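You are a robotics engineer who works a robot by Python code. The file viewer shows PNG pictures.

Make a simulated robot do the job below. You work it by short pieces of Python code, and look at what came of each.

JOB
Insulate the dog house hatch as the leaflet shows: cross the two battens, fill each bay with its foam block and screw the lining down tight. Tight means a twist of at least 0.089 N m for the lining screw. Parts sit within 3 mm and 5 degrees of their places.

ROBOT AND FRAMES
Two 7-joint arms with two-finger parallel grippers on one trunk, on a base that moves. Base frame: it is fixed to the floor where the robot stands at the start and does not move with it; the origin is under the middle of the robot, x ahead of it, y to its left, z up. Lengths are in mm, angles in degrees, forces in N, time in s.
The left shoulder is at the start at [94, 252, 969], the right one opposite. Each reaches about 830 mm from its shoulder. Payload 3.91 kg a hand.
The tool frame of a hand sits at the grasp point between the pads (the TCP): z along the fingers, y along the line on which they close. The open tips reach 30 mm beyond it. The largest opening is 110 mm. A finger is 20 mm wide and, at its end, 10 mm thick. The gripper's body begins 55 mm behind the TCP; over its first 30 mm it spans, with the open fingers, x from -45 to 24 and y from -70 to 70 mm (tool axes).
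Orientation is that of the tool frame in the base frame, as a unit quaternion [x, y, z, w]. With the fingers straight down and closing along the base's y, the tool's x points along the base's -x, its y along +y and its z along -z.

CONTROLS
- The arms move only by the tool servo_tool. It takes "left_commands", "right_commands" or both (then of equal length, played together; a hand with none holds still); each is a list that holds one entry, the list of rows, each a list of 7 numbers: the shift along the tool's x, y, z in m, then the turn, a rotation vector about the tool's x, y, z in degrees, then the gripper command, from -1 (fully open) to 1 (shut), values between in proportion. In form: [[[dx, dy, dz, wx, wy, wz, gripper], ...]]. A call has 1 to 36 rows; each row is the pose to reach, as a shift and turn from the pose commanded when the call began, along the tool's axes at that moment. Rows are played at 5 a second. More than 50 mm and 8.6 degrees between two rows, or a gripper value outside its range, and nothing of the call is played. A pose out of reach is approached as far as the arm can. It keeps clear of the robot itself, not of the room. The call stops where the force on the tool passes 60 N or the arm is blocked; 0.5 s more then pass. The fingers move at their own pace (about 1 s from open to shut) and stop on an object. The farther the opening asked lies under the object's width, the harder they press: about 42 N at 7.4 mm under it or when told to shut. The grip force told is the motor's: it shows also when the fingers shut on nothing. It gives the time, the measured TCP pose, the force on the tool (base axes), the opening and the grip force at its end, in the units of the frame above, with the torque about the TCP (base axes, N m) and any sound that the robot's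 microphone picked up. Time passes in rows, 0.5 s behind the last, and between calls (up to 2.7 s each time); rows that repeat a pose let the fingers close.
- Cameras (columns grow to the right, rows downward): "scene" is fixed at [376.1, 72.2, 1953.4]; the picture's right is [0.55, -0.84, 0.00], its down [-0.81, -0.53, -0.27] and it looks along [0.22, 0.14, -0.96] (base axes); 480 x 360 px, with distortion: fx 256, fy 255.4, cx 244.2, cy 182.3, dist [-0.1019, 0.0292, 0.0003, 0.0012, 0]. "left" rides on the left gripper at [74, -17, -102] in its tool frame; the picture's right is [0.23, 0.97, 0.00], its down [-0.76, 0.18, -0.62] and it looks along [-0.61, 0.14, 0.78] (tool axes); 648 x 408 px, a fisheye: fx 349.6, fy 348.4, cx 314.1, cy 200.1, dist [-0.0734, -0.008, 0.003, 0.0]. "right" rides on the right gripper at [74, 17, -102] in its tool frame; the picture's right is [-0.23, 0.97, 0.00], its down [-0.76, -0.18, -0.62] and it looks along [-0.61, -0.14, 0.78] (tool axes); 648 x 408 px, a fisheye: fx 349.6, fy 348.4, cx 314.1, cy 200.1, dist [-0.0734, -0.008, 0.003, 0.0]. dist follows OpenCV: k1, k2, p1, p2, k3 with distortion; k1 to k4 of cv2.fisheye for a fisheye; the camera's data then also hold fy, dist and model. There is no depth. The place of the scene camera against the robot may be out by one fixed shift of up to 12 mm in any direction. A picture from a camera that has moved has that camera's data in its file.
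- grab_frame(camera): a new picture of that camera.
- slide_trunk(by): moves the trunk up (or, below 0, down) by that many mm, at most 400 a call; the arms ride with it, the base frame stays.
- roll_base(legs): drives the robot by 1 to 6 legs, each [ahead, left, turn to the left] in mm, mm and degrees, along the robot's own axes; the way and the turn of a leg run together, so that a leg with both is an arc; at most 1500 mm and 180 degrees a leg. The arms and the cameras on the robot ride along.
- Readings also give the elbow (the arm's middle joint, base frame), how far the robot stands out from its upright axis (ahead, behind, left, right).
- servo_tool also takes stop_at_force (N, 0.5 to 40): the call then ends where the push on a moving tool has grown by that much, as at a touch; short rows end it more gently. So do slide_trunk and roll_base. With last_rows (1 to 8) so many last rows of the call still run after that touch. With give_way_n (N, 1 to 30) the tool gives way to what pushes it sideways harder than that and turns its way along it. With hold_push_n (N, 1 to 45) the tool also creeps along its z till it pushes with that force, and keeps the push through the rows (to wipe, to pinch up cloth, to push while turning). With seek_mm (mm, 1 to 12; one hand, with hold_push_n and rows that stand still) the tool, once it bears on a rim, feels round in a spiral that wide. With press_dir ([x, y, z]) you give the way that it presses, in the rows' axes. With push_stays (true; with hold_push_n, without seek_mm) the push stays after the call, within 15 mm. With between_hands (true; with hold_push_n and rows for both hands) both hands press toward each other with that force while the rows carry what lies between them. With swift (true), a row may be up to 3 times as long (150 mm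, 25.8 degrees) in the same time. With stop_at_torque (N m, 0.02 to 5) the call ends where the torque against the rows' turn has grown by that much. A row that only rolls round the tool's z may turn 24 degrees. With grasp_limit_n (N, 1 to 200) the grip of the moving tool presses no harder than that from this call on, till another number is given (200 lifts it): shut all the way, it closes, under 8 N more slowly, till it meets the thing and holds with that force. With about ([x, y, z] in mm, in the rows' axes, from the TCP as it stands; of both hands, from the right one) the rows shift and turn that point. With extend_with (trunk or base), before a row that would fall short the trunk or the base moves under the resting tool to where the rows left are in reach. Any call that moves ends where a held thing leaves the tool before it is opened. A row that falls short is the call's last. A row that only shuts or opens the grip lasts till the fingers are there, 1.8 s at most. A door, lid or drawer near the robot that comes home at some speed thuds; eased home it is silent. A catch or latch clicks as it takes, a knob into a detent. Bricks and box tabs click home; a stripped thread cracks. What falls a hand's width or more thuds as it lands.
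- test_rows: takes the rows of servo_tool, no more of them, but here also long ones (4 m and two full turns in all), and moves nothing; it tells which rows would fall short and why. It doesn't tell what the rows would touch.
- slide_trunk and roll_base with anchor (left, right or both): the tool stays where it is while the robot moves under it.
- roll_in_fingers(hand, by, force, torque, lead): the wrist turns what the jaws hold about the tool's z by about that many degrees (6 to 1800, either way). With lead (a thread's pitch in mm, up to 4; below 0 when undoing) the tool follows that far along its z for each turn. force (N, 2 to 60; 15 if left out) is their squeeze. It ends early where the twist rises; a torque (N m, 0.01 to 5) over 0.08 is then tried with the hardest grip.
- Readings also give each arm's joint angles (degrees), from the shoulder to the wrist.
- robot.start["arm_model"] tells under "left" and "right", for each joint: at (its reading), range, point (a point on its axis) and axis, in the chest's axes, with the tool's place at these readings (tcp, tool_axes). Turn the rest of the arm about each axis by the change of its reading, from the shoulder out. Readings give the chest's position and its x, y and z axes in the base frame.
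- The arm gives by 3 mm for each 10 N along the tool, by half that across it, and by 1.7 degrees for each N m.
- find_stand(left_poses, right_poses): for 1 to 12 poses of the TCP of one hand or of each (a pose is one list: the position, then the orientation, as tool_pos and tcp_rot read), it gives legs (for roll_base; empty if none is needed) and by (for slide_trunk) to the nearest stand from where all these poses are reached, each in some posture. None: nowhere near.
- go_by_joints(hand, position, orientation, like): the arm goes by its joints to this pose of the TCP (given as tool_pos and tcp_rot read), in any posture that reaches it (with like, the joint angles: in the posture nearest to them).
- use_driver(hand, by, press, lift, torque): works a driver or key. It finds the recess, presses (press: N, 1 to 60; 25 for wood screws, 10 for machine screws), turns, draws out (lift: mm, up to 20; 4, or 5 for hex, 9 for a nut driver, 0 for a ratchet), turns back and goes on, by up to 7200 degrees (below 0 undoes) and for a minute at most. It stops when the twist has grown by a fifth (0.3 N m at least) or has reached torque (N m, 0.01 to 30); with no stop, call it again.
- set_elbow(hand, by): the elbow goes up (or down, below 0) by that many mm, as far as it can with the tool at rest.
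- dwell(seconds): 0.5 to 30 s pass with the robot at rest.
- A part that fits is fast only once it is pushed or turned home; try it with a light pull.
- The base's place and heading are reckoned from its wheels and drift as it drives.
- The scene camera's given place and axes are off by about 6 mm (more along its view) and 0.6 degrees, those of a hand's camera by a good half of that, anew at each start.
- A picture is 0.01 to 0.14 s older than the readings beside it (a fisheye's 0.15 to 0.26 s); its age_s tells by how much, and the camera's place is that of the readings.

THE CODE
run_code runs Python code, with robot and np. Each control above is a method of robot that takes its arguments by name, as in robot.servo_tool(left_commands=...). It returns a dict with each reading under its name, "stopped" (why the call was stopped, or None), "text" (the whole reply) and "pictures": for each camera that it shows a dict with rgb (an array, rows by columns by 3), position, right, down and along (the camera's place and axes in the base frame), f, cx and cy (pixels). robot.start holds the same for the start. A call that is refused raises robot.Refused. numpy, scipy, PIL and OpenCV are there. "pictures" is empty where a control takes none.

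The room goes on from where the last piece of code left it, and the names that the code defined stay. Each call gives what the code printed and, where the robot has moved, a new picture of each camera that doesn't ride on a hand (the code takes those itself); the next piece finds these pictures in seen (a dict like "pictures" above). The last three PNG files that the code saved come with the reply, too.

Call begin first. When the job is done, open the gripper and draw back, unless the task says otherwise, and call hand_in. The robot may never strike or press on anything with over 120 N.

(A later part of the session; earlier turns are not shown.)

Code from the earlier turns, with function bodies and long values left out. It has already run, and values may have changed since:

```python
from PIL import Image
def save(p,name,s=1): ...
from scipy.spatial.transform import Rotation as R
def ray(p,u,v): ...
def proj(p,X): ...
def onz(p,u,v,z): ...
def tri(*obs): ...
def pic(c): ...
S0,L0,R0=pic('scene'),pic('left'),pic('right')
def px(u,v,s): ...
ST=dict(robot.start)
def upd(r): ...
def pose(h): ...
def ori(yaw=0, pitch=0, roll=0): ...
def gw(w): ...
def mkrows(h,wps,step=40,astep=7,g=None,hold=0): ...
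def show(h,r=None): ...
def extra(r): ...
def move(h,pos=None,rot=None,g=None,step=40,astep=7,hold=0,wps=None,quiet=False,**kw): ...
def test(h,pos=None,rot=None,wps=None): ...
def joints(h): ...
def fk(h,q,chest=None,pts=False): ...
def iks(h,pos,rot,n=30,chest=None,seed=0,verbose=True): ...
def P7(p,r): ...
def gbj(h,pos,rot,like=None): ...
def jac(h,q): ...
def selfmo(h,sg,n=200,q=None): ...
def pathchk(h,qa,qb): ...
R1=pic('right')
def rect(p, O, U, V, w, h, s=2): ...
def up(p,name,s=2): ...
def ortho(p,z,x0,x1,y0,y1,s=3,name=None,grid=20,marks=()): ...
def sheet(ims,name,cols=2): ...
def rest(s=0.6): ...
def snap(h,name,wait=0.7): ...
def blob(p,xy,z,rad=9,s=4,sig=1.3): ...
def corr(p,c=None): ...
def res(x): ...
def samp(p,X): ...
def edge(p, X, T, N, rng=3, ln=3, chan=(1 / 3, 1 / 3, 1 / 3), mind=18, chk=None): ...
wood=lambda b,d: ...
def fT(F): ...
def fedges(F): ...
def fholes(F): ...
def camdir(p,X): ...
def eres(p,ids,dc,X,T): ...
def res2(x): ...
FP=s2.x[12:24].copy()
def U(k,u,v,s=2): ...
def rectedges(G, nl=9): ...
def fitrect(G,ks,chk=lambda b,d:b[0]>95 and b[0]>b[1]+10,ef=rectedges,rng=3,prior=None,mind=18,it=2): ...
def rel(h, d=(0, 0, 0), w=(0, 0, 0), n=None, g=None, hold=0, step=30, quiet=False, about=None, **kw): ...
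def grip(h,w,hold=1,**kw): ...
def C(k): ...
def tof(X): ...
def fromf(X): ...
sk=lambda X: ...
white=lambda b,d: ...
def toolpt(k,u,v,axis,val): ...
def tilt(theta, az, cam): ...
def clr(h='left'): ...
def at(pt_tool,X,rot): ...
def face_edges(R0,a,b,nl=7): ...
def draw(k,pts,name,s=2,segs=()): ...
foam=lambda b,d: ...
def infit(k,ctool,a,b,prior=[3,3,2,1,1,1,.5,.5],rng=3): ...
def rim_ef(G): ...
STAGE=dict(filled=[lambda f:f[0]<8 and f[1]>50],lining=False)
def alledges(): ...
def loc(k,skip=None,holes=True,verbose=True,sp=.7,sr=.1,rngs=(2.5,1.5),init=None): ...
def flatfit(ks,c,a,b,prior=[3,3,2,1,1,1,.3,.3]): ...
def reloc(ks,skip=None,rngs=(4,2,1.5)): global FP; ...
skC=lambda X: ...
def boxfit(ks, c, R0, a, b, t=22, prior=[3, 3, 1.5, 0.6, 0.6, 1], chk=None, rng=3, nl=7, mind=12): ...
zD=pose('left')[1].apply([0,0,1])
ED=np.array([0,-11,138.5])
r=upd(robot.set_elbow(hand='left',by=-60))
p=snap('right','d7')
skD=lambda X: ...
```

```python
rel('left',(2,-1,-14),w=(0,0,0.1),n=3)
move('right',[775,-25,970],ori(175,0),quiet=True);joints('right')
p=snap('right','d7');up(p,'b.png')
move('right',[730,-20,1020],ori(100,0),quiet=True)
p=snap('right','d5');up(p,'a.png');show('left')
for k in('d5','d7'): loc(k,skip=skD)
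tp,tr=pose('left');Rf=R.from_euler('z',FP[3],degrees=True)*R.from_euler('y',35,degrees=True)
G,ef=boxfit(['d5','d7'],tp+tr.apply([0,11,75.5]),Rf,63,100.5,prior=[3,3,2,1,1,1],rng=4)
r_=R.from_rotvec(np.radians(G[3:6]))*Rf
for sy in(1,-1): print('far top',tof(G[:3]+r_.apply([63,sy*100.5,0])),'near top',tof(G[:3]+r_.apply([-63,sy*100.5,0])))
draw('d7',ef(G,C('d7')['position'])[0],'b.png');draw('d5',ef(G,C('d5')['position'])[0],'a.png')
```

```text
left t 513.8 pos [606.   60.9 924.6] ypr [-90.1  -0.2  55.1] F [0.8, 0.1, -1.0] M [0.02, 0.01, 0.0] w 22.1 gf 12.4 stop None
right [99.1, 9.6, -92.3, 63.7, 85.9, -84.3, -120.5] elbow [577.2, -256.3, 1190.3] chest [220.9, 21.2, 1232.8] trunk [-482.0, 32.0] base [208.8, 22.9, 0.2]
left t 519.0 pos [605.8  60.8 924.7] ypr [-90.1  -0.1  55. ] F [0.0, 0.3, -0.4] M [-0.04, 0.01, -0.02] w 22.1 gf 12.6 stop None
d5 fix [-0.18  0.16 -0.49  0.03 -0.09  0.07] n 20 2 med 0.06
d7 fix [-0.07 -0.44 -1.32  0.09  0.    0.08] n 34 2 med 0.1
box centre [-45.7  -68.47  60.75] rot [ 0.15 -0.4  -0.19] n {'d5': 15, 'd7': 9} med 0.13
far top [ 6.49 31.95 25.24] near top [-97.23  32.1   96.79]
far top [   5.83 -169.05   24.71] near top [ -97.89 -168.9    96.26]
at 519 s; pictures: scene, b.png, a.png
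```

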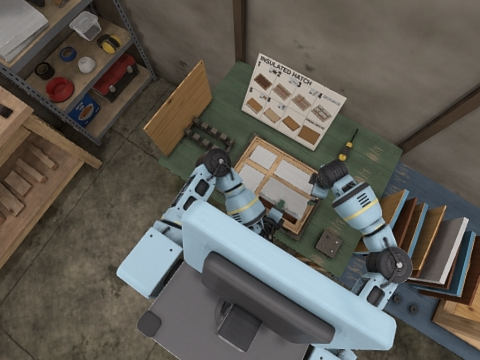

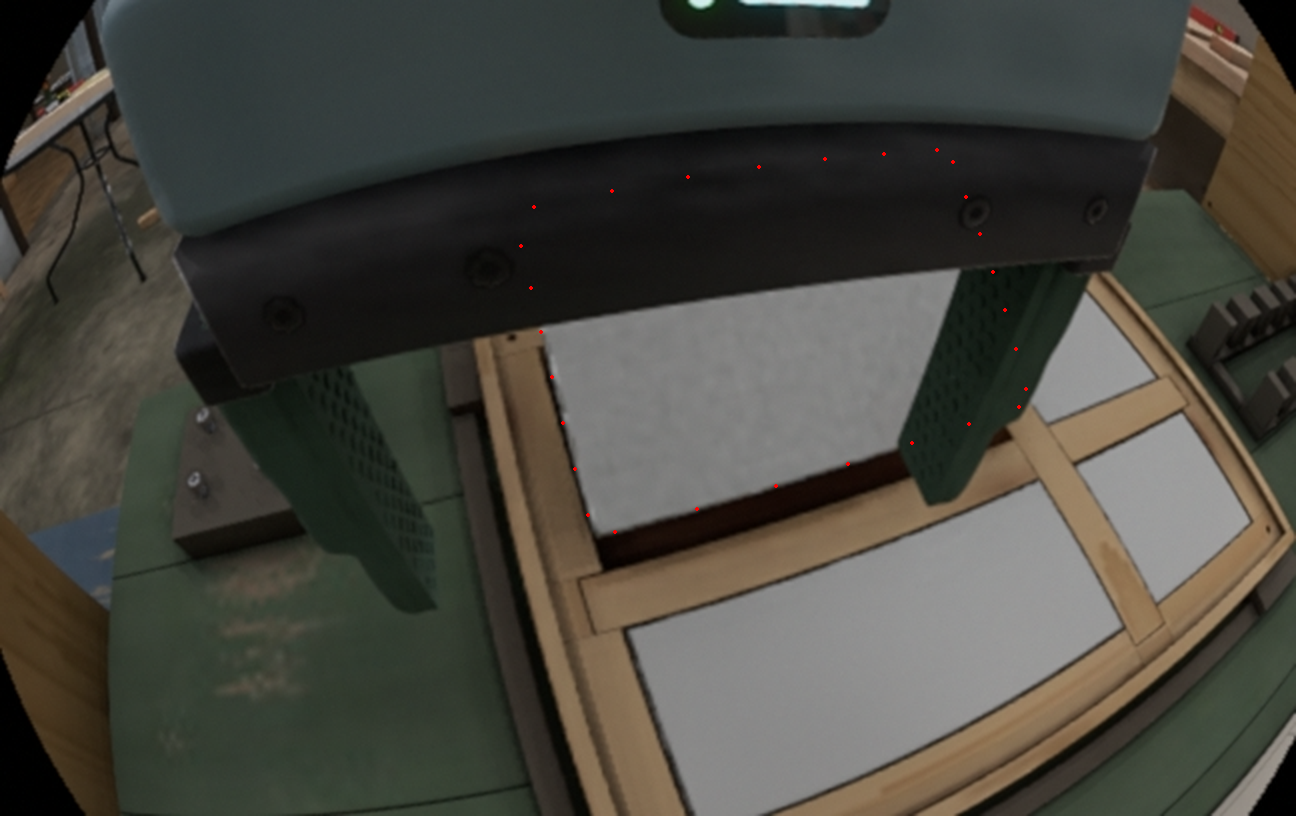

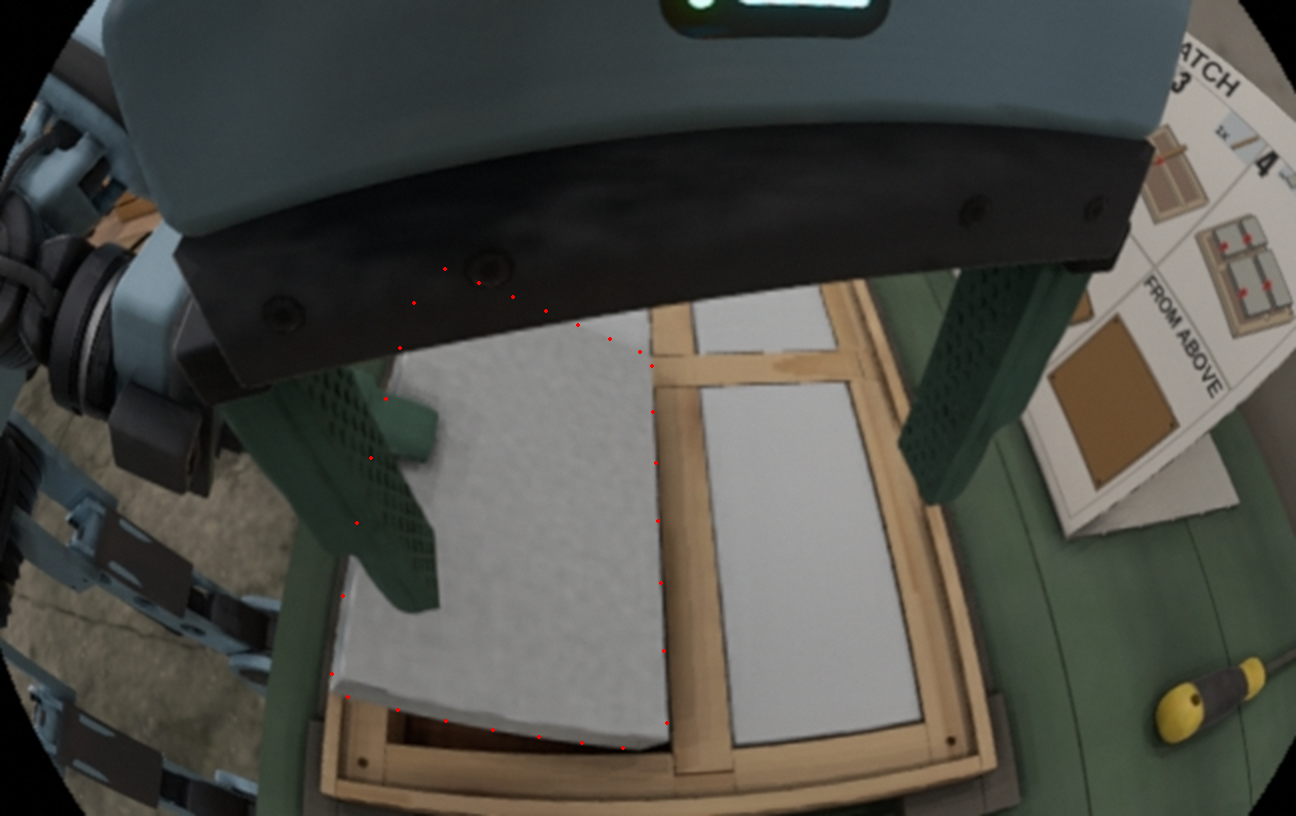

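```python
rel('left',(-0.5,0,-29.5),n=30,stop_at_force=2.5)
if not ST['stopped']:
    tp,tr=pose('left');piv=tp+tr.apply([0,11,138.5])
    rel('left',(0.8,0,0.8),w=(0,-9,0),n=9,about=piv,stop_at_force=3)
p=snap('right','d5');up(p,'a.png');show('left');clr()
```

```text
left t 525.2 pos [605.2  60.7 895.9] ypr [-90.1  -0.3  55.2] F [0.1, 0.5, -0.1] M [0.01, -0.02, -0.04] w 22.1 gf 12.1 stop None
left t 527.4 pos [597.6  60.7 878.5] ypr [-90.1  -0.1  63.7] F [-0.1, 0.2, -1.0] M [-0.02, -0.02, -0.03] w 22.1 gf 12.5 stop None
left t 528.1 pos [597.9  60.9 878.6] ypr [-90.1  -0.1  63.7] F [0.1, 0.0, -0.2] M [0.02, -0.01, -0.01] w 22.1 gf 12.2 stop None
   clearance to lining (upper,fore,hand) [345, 345, 583] elbow [ 552.  300. 1113.] q [87.8, 8.4, -128.8, 116.5, 2.1, -104.0, 38.7]
at 528 s; pictures: scene, a.png
```

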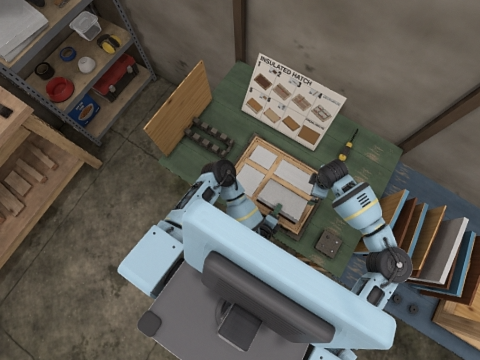

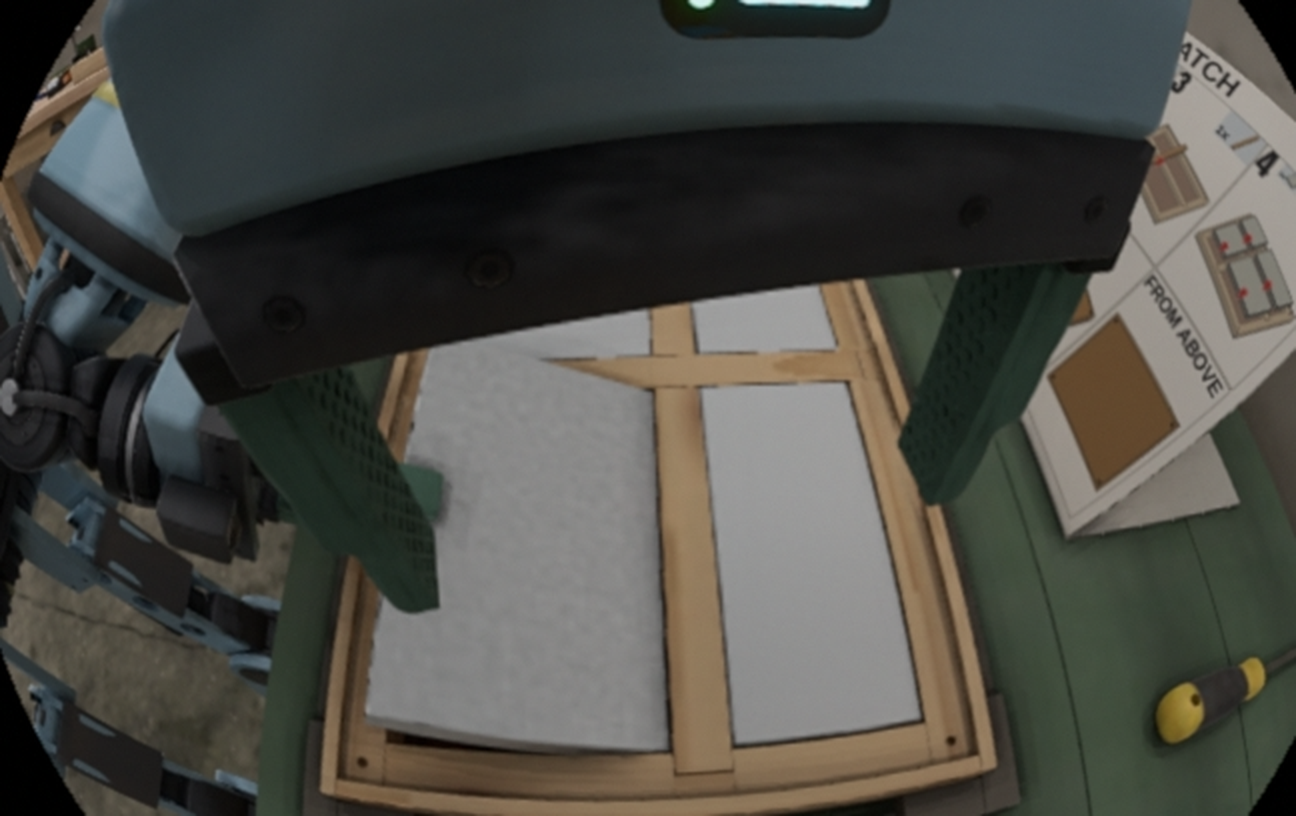

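```python
rel('left',(0,0,-2),n=2,stop_at_force=3)
grip('left',38,hold=2)
rel('left',(-29,0,5),n=3,stop_at_force=5)
p=snap('right','d5');up(p,'a.png');p=snap('left','d6',0);up(p,'b.png');show('left')
```

```text
left t 529.0 pos [597.   60.5 876.4] ypr [-90.1   0.   63.8] F [0.6, 0.6, 0.5] M [-0.11, -0.13, 0.04] w 22.1 gf 12.6 stop None
left t 530.0 pos [596.4  60.1 874.4] ypr [-90.   -0.   63.9] F [0.1, 0.4, 0.0] M [0.02, 0.03, -0.02] w 38.3 gf 0.2 stop None
   > left_mean force: [-0.16, -0.41, 0.22]
   > right_mean force: [0.02, 0.3, -0.04]
left t 531.7 pos [567.8  59.5 880.7] ypr [-90.   -0.   63.9] F [0.1, -0.5, -0.9] M [-0.03, -0.01, 0.01] w 38.3 gf 0.0 stop None
left t 532.4 pos [567.6  59.5 880.8] ypr [-90.   -0.   63.9] F [0.6, 0.5, -1.0] M [0.0, -0.02, -0.01] w 38.3 gf 0.2 stop None
at 532 s; pictures: scene, a.png, b.png
```

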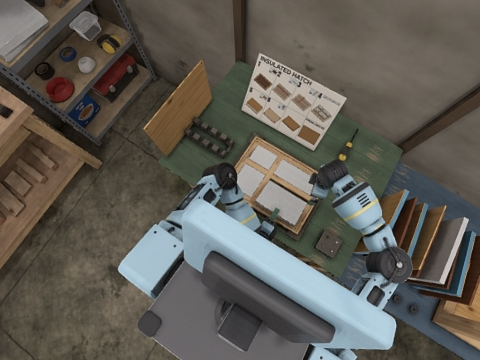

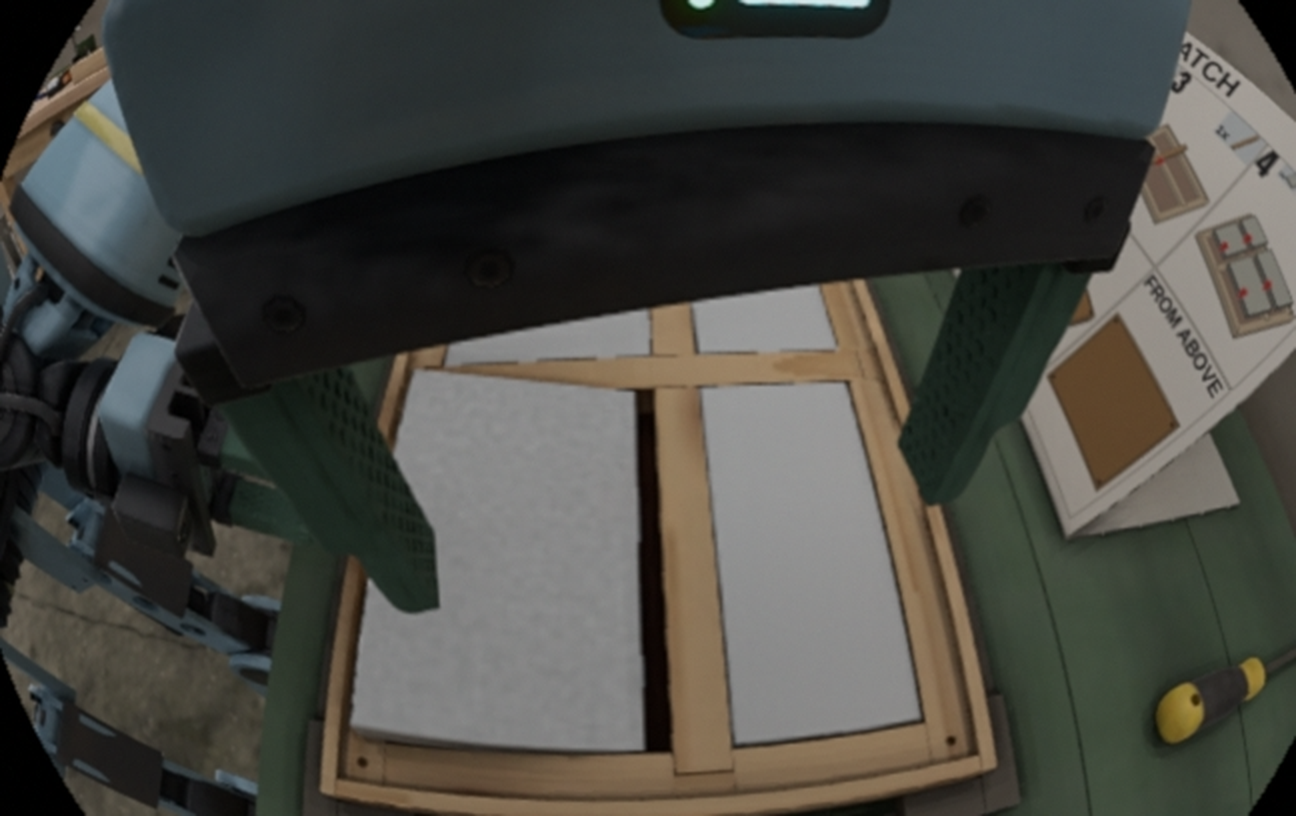

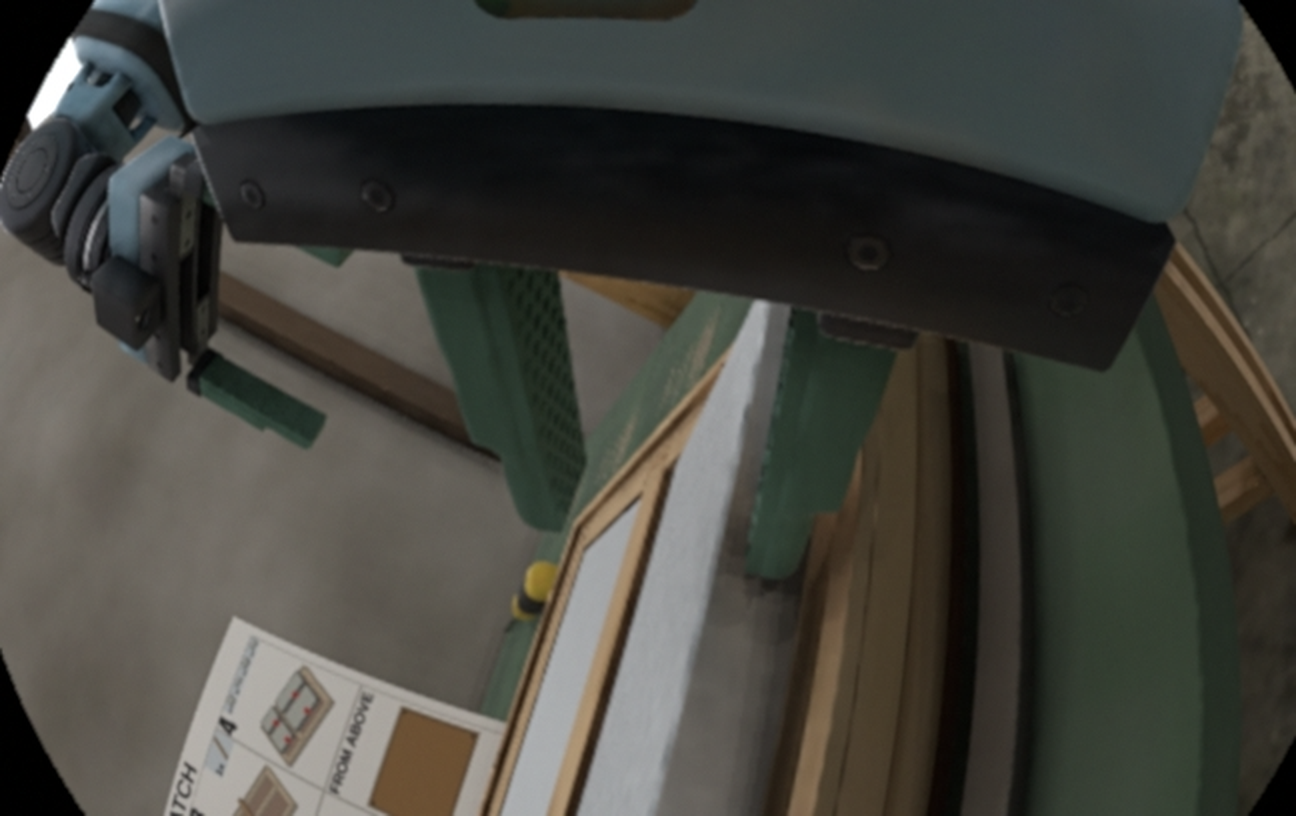

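```python
rel('left',(0,0,-4),n=2,stop_at_force=3)
rel('left',(17,0,-1.5),n=24,stop_at_force=3)
p=snap('right','d5');up(p,'a.png');p=snap('left','d6',0);up(p,'b.png');show('left')
```

```text
left t 533.1 pos [568.5  60.3 876.6] ypr [-90.   -0.   63.9] F [0.1, 0.1, 0.0] M [0.01, -0.02, 0.04] w 38.3 gf 0.0 stop None
left t 538.1 pos [584.6  59.9 874.6] ypr [-90.   -0.   63.9] F [0.2, -0.9, 0.4] M [-0.01, 0.03, -0.01] w 38.3 gf 0.2 stop None
left t 538.8 pos [584.5  59.8 874.6] ypr [-90.   -0.   63.9] F [-0.5, -0.1, -0.1] M [0.01, -0.02, 0.01] w 38.3 gf 0.0 stop None
at 539 s; pictures: scene, a.png, b.png
```

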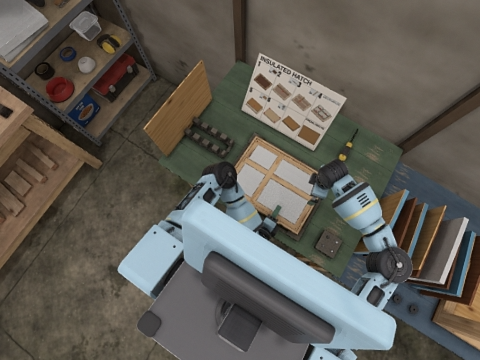

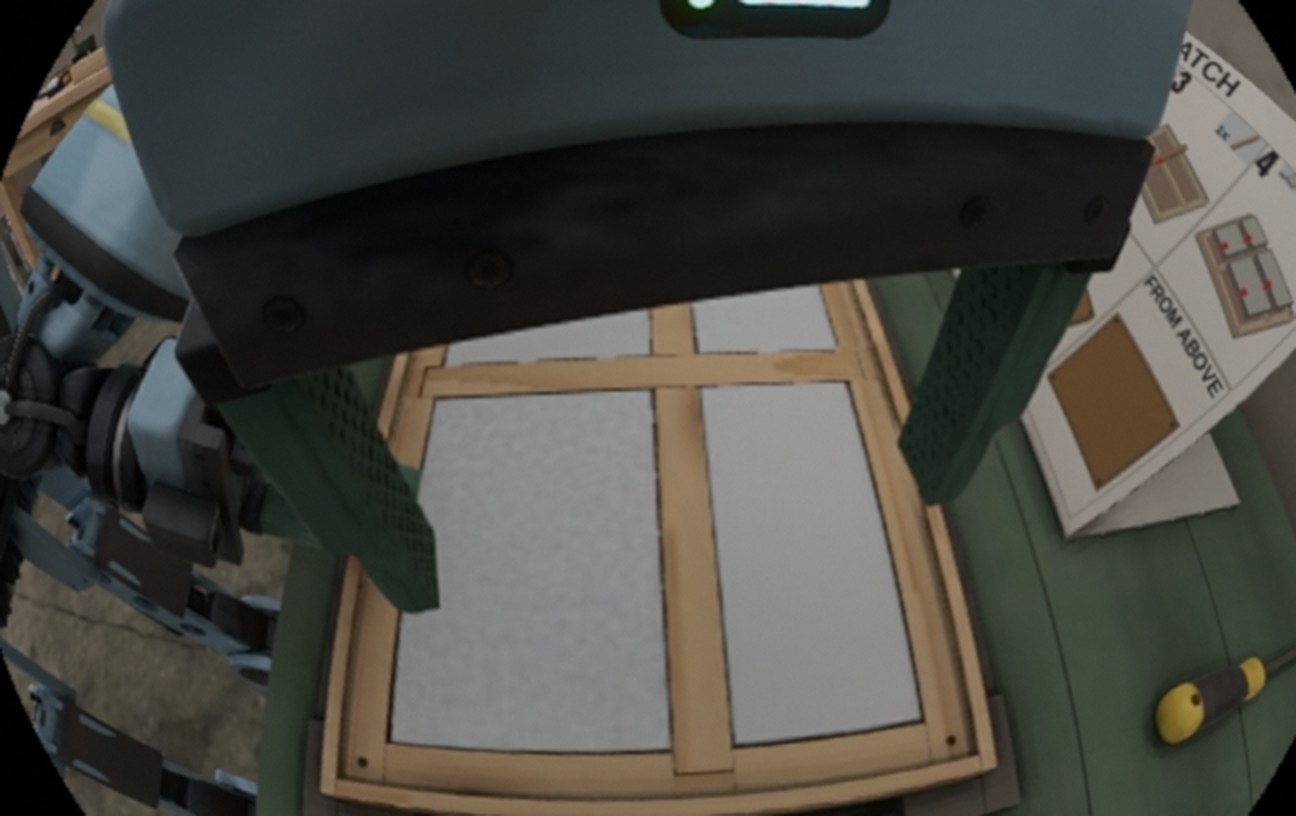

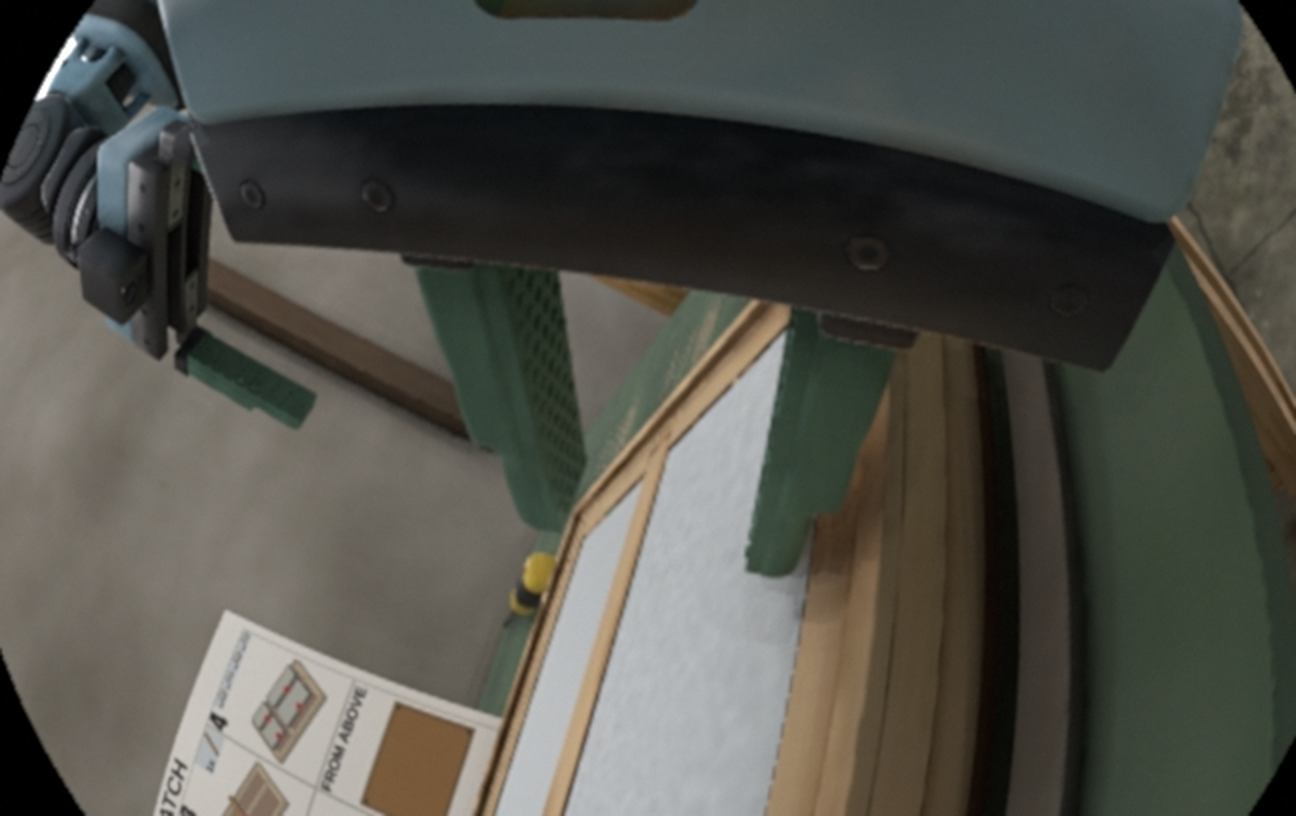

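```python
STAGE['filled']=[lambda f:True]
move('right',[680,-150,1100],ori(30,0),quiet=True)
move('left',[630,62,950],tilt(45,0,1),astep=4,step=20,quiet=True)
move('left',[680,80,980],ori(-90,0),astep=5,step=20,g=1,grasp_limit_n=200,quiet=True);clr()
def touch(h,xy,z0,depth,f,rot,lift=25):
    move(h,[xy[0],xy[1],z0+lift],rot,quiet=True)
    move(h,[xy[0],xy[1],z0],rot,quiet=True,step=15)
    rel(h,(0,0,-depth),n=int(depth),stop_at_force=f,quiet=True);rest(.5)
    print('touch',np.round(xy[:2]),'z',pose(h)[0][2],ST[h+'_mean force'],bool(ST['stopped']));z=pose(h)[0][2]
    rel(h,(0,0,lift+depth),n=2,quiet=True);return z
for f in([-56,-68],[76,-68],[76,113],[-56,113],[20,45]):
    touch('left',fromf(f+[0]),868,16,6,ori(-60,0))
clr()
```

```text
clearance to lining (upper,fore,hand) [304, 304, 564] elbow [ 561.  363. 1209.] q [101.6, 20.6, -96.1, 93.4, 86.4, -82.6, -16.7]
touch [662.  61.] z 859.1 [0.27, 0.19, 0.11] False
touch [794.  61.] z 859.4 [-0.37, 0.34, 0.31] False
touch [794. 242.] z 859.4 [-0.31, -0.04, 0.42] False
touch [662. 242.] z 857.9 [-0.08, -0.05, 0.47] False
touch [738. 174.] z 859.8 [-0.11, 0.39, 0.55] False
   clearance to lining (upper,fore,hand) [250, 250, 470] elbow [ 540.  402. 1155.] q [91.0, 27.6, -93.1, 80.9, 79.4, -78.5, -5.7]
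at 578 s; pictures: scene
```

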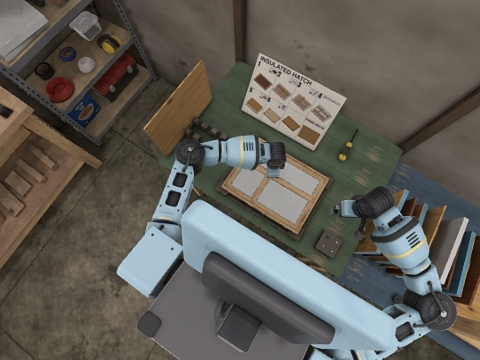

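```python
move('left',[660,250,1200],ori(0,0),g=gw(50),quiet=True);clr()
r=upd(robot.set_elbow(hand='left',by=70));clr()
r=upd(robot.roll_base(legs=[[30,270,0]]));show('left');joints('right');clr();extra(r)
p=snap('left','e0')
move('left',[690,660,1190],ori(0,0),quiet=True);clr()
p=snap('left','e1');up(p,'a.png')
move('left',[740,700,1190],ori(-60,0),quiet=True);clr()
p=snap('left','e2');up(p,'b.png')
reloc(['e0','e1'])
```

```text
clearance to lining (upper,fore,hand) [265, 265, 406] elbow [ 485.  490. 1301.] q [120.6, 45.3, -82.7, 101.8, 105.1, -105.5, 59.4]
   clearance to lining (upper,fore,hand) [329, 329, 407] elbow [ 459.  484. 1368.] q [137.8, 44.0, -107.4, 101.6, 114.4, -92.0, 54.3]
left t 585.2 pos [ 691.3  519.1 1200. ] ypr [-0.2 -0.   0. ] F [0.4, -0.6, 0.8] M [0.03, -0.01, -0.02] w 49.6 gf 0.0 stop None
right [108.4, 37.6, -85.6, 100.8, 94.8, -96.4, 33.6] elbow [548.3, -142.2, 1253.0] chest [249.9, 290.0, 1237.2] trunk [-485.0, 30.0] base [242.7, 289.4, -0.2]
   clearance to lining (upper,fore,hand) [264, 283, 165] elbow [ 491.  752. 1368.] q [137.7, 44.0, -107.3, 101.6, 114.4, -92.1, 54.4]
   clearance to lining (upper,fore,hand) [273, 277, 98] elbow [ 431.  818. 1328.] q [137.8, 60.9, -108.7, 99.4, 107.4, -98.3, 37.0]
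   clearance to lining (upper,fore,hand) [262, 278, 113] elbow [ 454.  804. 1322.] q [130.9, 56.8, -105.3, 82.6, 103.8, -99.5, -34.5]
frame [719.47 125.57 830.43  -0.05] shift [ 1.32 -3.24 -0.07  0.01] n [44, 27] med 0.09
[[ 0.06  0.15  0.05 -0.01  0.04  0.02]
 [-0.06 -0.09 -0.12  0.03 -0.02  0.  ]]
at 592 s; pictures: scene, a.png, b.png
```

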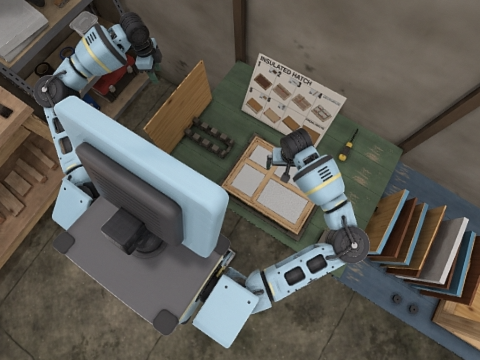

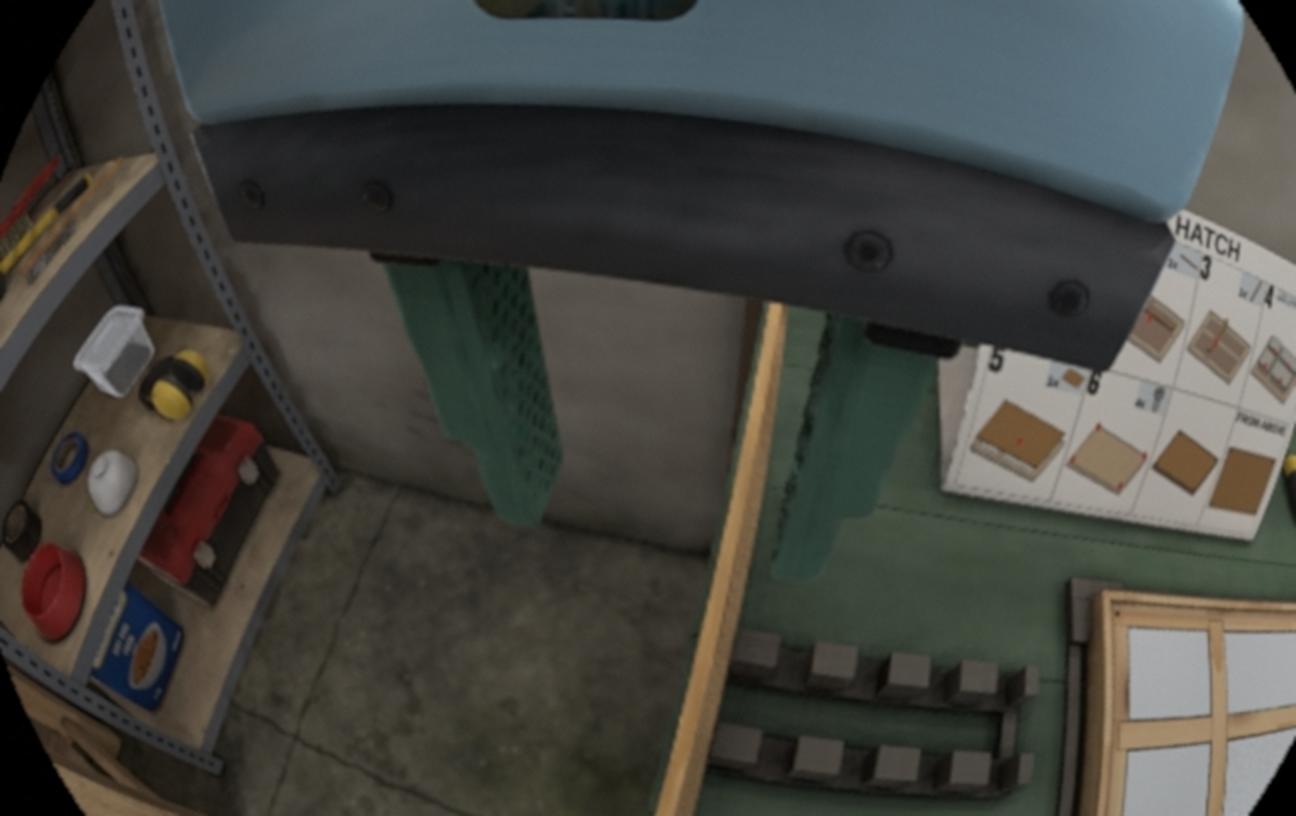

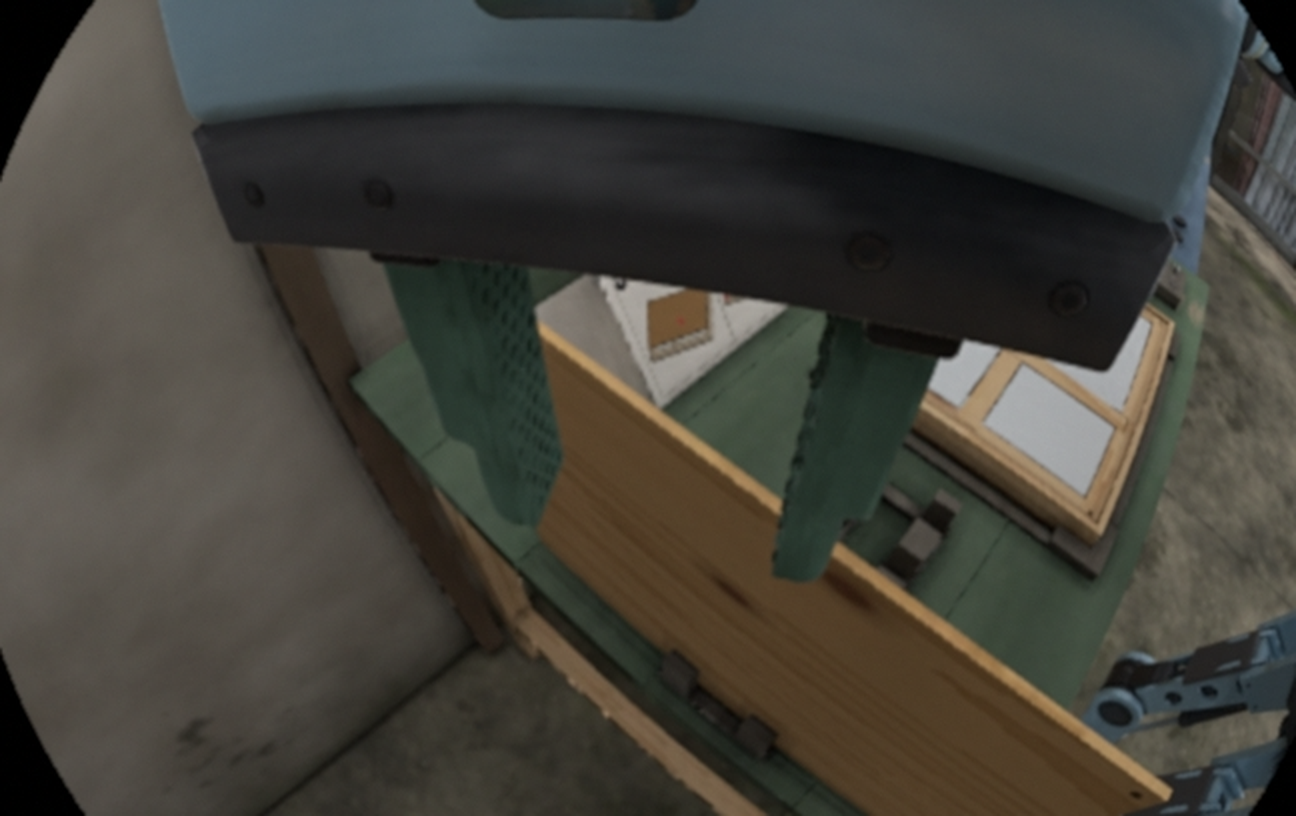

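```python
loc('e2',verbose=True)
for u,v in[(768,303),(785,305),(712,565),(733,568),(657,812),(677,812)]: print(onz(*U('e1',u,v),1092.5).round(1))
def ony(p,u,v,y):
    o,d=ray(p,u,v);return o+d*(y-o[1])/d[1]
print(ony(*U('e2',1171,793),641).round(1),ony(*U('e2',1164,800),646).round(1),ony(*U('e2',1136,795),646).round(1),ony(*U('e2',900,588),641).round(1),ony(*U('e2',600,364),641).round(1))
Image.fromarray(rect(C('e2'),[540,646,1110],[1,0,0],[0,0,-1],120,60,10)).save('a.png')
ortho(C('e1'),1092.5,620,800,620,670,6,'b.png',10)
```

```text
e2 fix [-0.26  0.43 -0.16 -0.08 -0.07 -0.1 ] n 25 1 med 0.1
[ 839.5  646.5 1092.5]
[ 840.1  639.1 1092.5]
[ 713.1  647.3 1092.5]
[ 713.4  640.6 1092.5]
[ 630.8  645.9 1092.5]
[ 632.1  640.5 1092.5]
[ 550.4  641.  1090.4] [ 553.6  646.  1092.3] [ 563.3  646.  1083.3] [ 692.3  641.  1092.8] [ 832.7  641.  1093.8]
at 592 s; pictures: a.png, b.png
```

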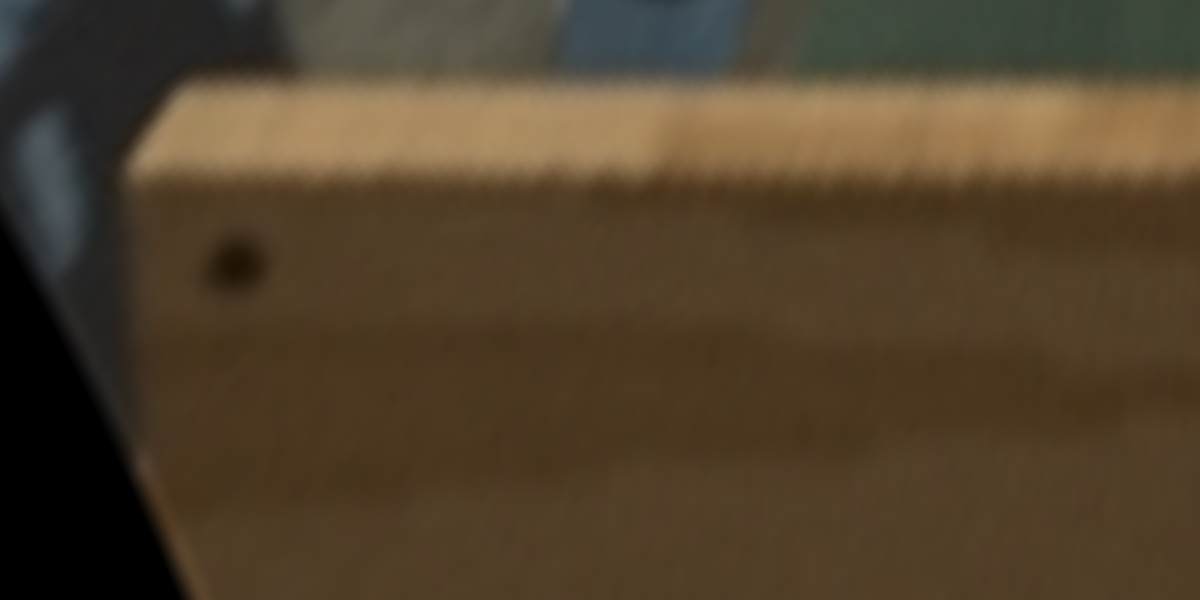

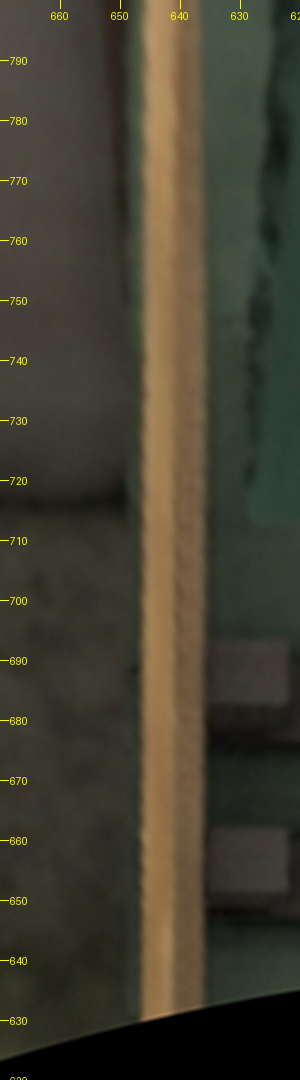

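```python
cp_=C('e1')['position'];print(cp_)
for yy in(646.2,641,636.0):
    print(yy,cp_[1]+(yy-cp_[1])*(cp_[2]-810.5)/(cp_[2]-1092.5))
ortho(C('e0'),810.5,560,960,560,700,3,'a.png',10);ortho(C('e1'),810.5,660,960,560,700,4,'b.png',10);ortho(C('e2'),810.5,640,960,560,700,4,'c.png',10)
```

```text
[ 613.8   639.29 1291.89]
646.2 655.977541853991
641 643.4232869030403
636.0 631.3518879117416
at 592 s; pictures: a.png, b.png, c.png
```

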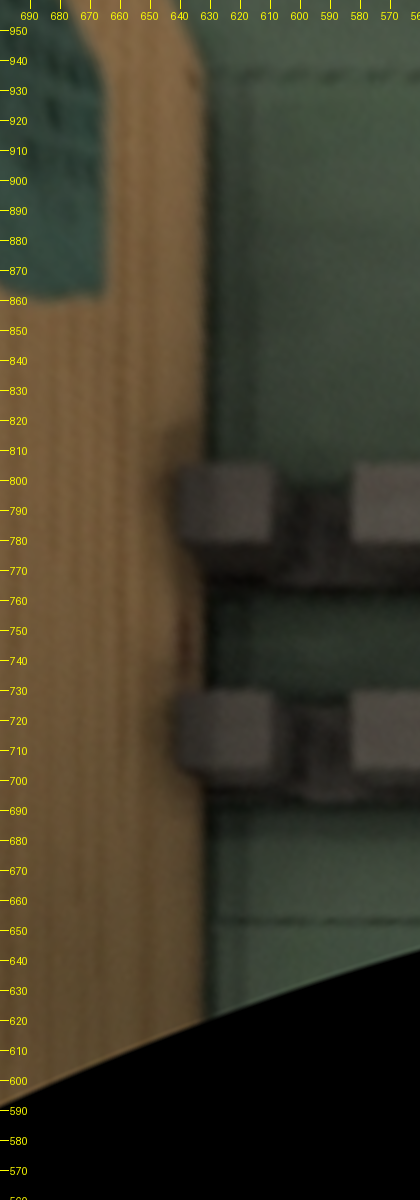

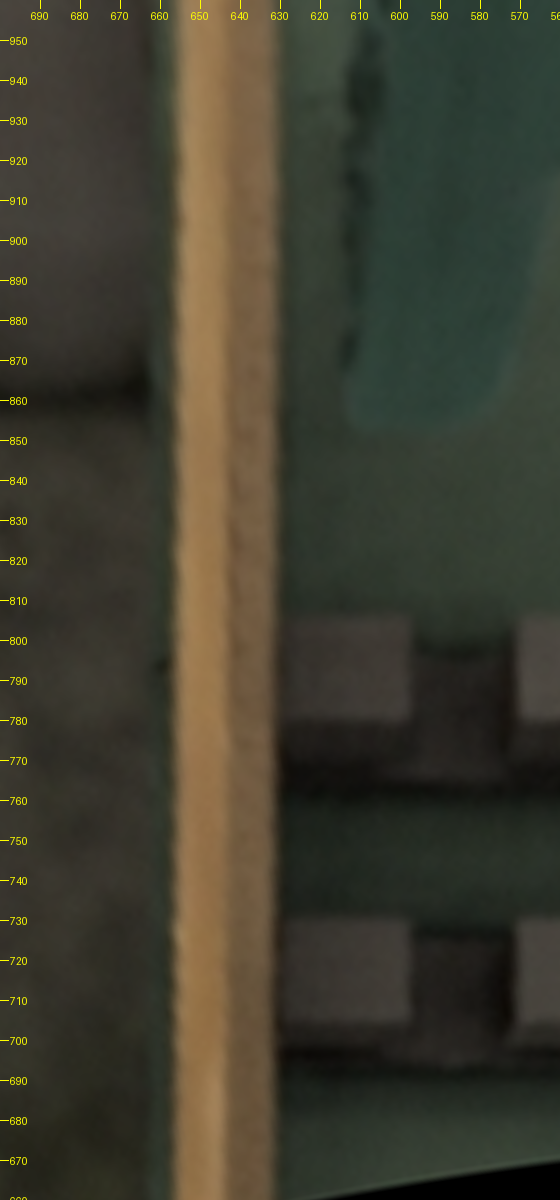

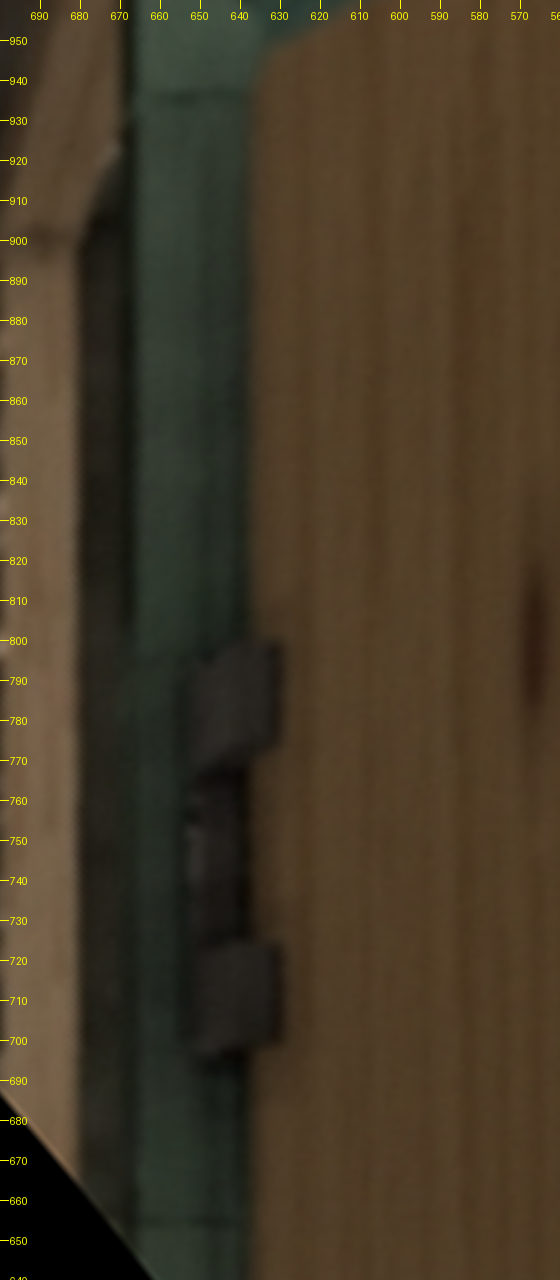

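```python
RLn=R.from_euler('x',-1.85,degrees=True)*ori(0,0);zL=RLn.apply([0,0,1]);tL=np.array([744.2,643.0,1087.5])
move('left',tL-zL*85,RLn,g=gw(36),quiet=True);clr()
move('left',tL-zL*50,RLn,step=10,quiet=True);rest();show('left')
move('left',tL,RLn,step=6,stop_at_force=3);rest();show('left')
grip('left',0,hold=3,grasp_limit_n=200);rest();print(ST['left_mean force']);show('left')
tpL,trL=pose('left')
p=snap('left','e3',0);up(p,'a.png')
```

```text
clearance to lining (upper,fore,hand) [255, 263, 78] elbow [ 471.  790. 1331.] q [134.2, 52.7, -110.7, 87.6, 108.5, -93.3, 32.7]
left t 596.0 pos [ 744.3  642.9 1136.7] ypr [-0.  -0.2 -2.3] F [0.0, -0.2, 0.1] M [0.01, 0.01, -0.04] w 35.9 gf 0.1 stop None
left t 598.5 pos [ 742.4  645.7 1088. ] ypr [-0.  -0.1 -2.3] F [-0.5, -0.6, 0.0] M [0.02, 0.0, 0.02] w 35.9 gf 0.0 stop None
   > left joints allow a turn about the tool's z of: [200.0, -140.0]
left t 599.1 pos [ 742.4  645.7 1088. ] ypr [-0.  -0.2 -2.3] F [1.0, 0.7, 0.6] M [-0.03, 0.0, -0.03] w 35.9 gf 0.1 stop None
left t 600.4 pos [ 742.4  645.5 1088.1] ypr [ 0.  -0.  -1.8] F [-0.3, 0.7, 0.1] M [-0.01, -0.03, -0.08] w 5.0 gf 42.2 stop None
   > left_mean force: [-0.06, -0.17, 0.16]
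   > right_mean force: [-0.04, -0.03, 0.05]
[0.23, -0.04, 0.81]
left t 601.0 pos [ 742.4  645.5 1088.1] ypr [ 0.  -0.  -1.8] F [-0.1, 0.2, -1.0] M [-0.07, 0.01, -0.05] w 5.0 gf 42.0 stop None
at 601 s; pictures: scene, a.png
```

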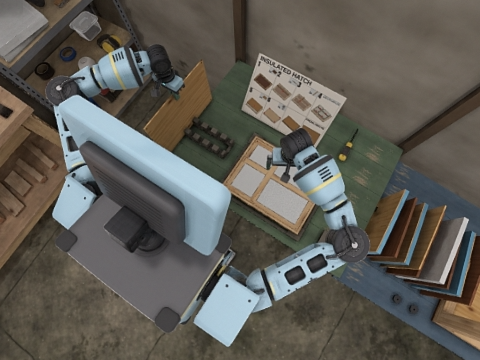

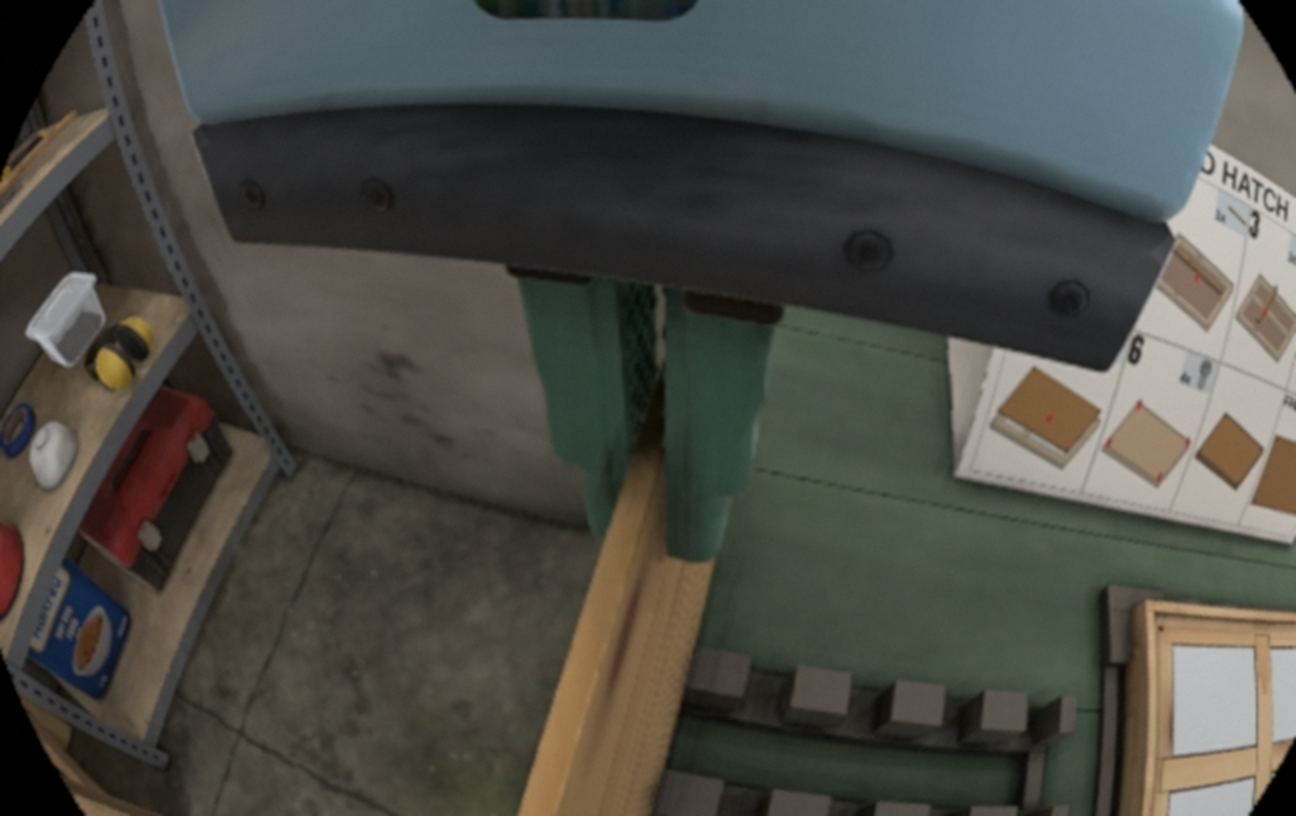

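```python
rel('left',-zL*55,n=14,stop_at_force=12);rest();print(ST['left_mean force']);show('left')
assert pose('left')[0][2]>1135
rel('left',(0,0,40),n=3)
move('left',[735,540,1190],ori(0,0),step=15,quiet=True);rest();show('left');joints('left');joints('right');show('right')
p=snap('left','e4',0);up(p,'a.png')
```

```text
left t 604.2 pos [ 744.4  645.1 1143.1] ypr [ 0.1 -0.  -1.8] F [0.0, 0.1, -3.2] M [0.01, 0.01, 0.01] w 5.0 gf 42.1 stop None
[-0.01, 0.1, -2.59]
left t 604.8 pos [ 744.5  645.2 1142.7] ypr [ 0.1 -0.  -1.7] F [0.1, -0.5, -3.4] M [0.01, 0.04, -0.04] w 5.0 gf 42.0 stop None
left t 605.8 pos [ 742.4  645.8 1183. ] ypr [ 0.  -0.  -1.8] F [-0.4, 0.9, -2.6] M [0.02, -0.01, 0.02] w 5.0 gf 42.0 stop None
left t 608.4 pos [ 736.2  540.7 1190.4] ypr [ 0.   0.2 -0.2] F [0.4, 0.1, -3.1] M [0.0, 0.0, -0.01] w 5.0 gf 42.1 stop None
left [135.1, 42.0, -109.3, 91.8, 112.6, -91.4, 46.3] elbow [506.0, 741.7, 1360.1] chest [248.4, 289.7, 1238.0] trunk [-485.0, 30.0] base [242.7, 289.5, -0.2]
right [108.3, 37.6, -85.6, 100.7, 94.8, -96.4, 33.6] elbow [548.4, -142.0, 1255.2] chest [248.4, 289.7, 1238.0] trunk [-485.0, 30.0] base [242.7, 289.5, -0.2]
right t 608.4 pos [ 712.6  116.7 1099.8] ypr [29.9 -0.4 -0. ] F [0.2, 0.3, 0.6] M [0.0, -0.05, 0.0] w 110.1 gf 0.1 stop None
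at 608 s; pictures: scene, a.png
```

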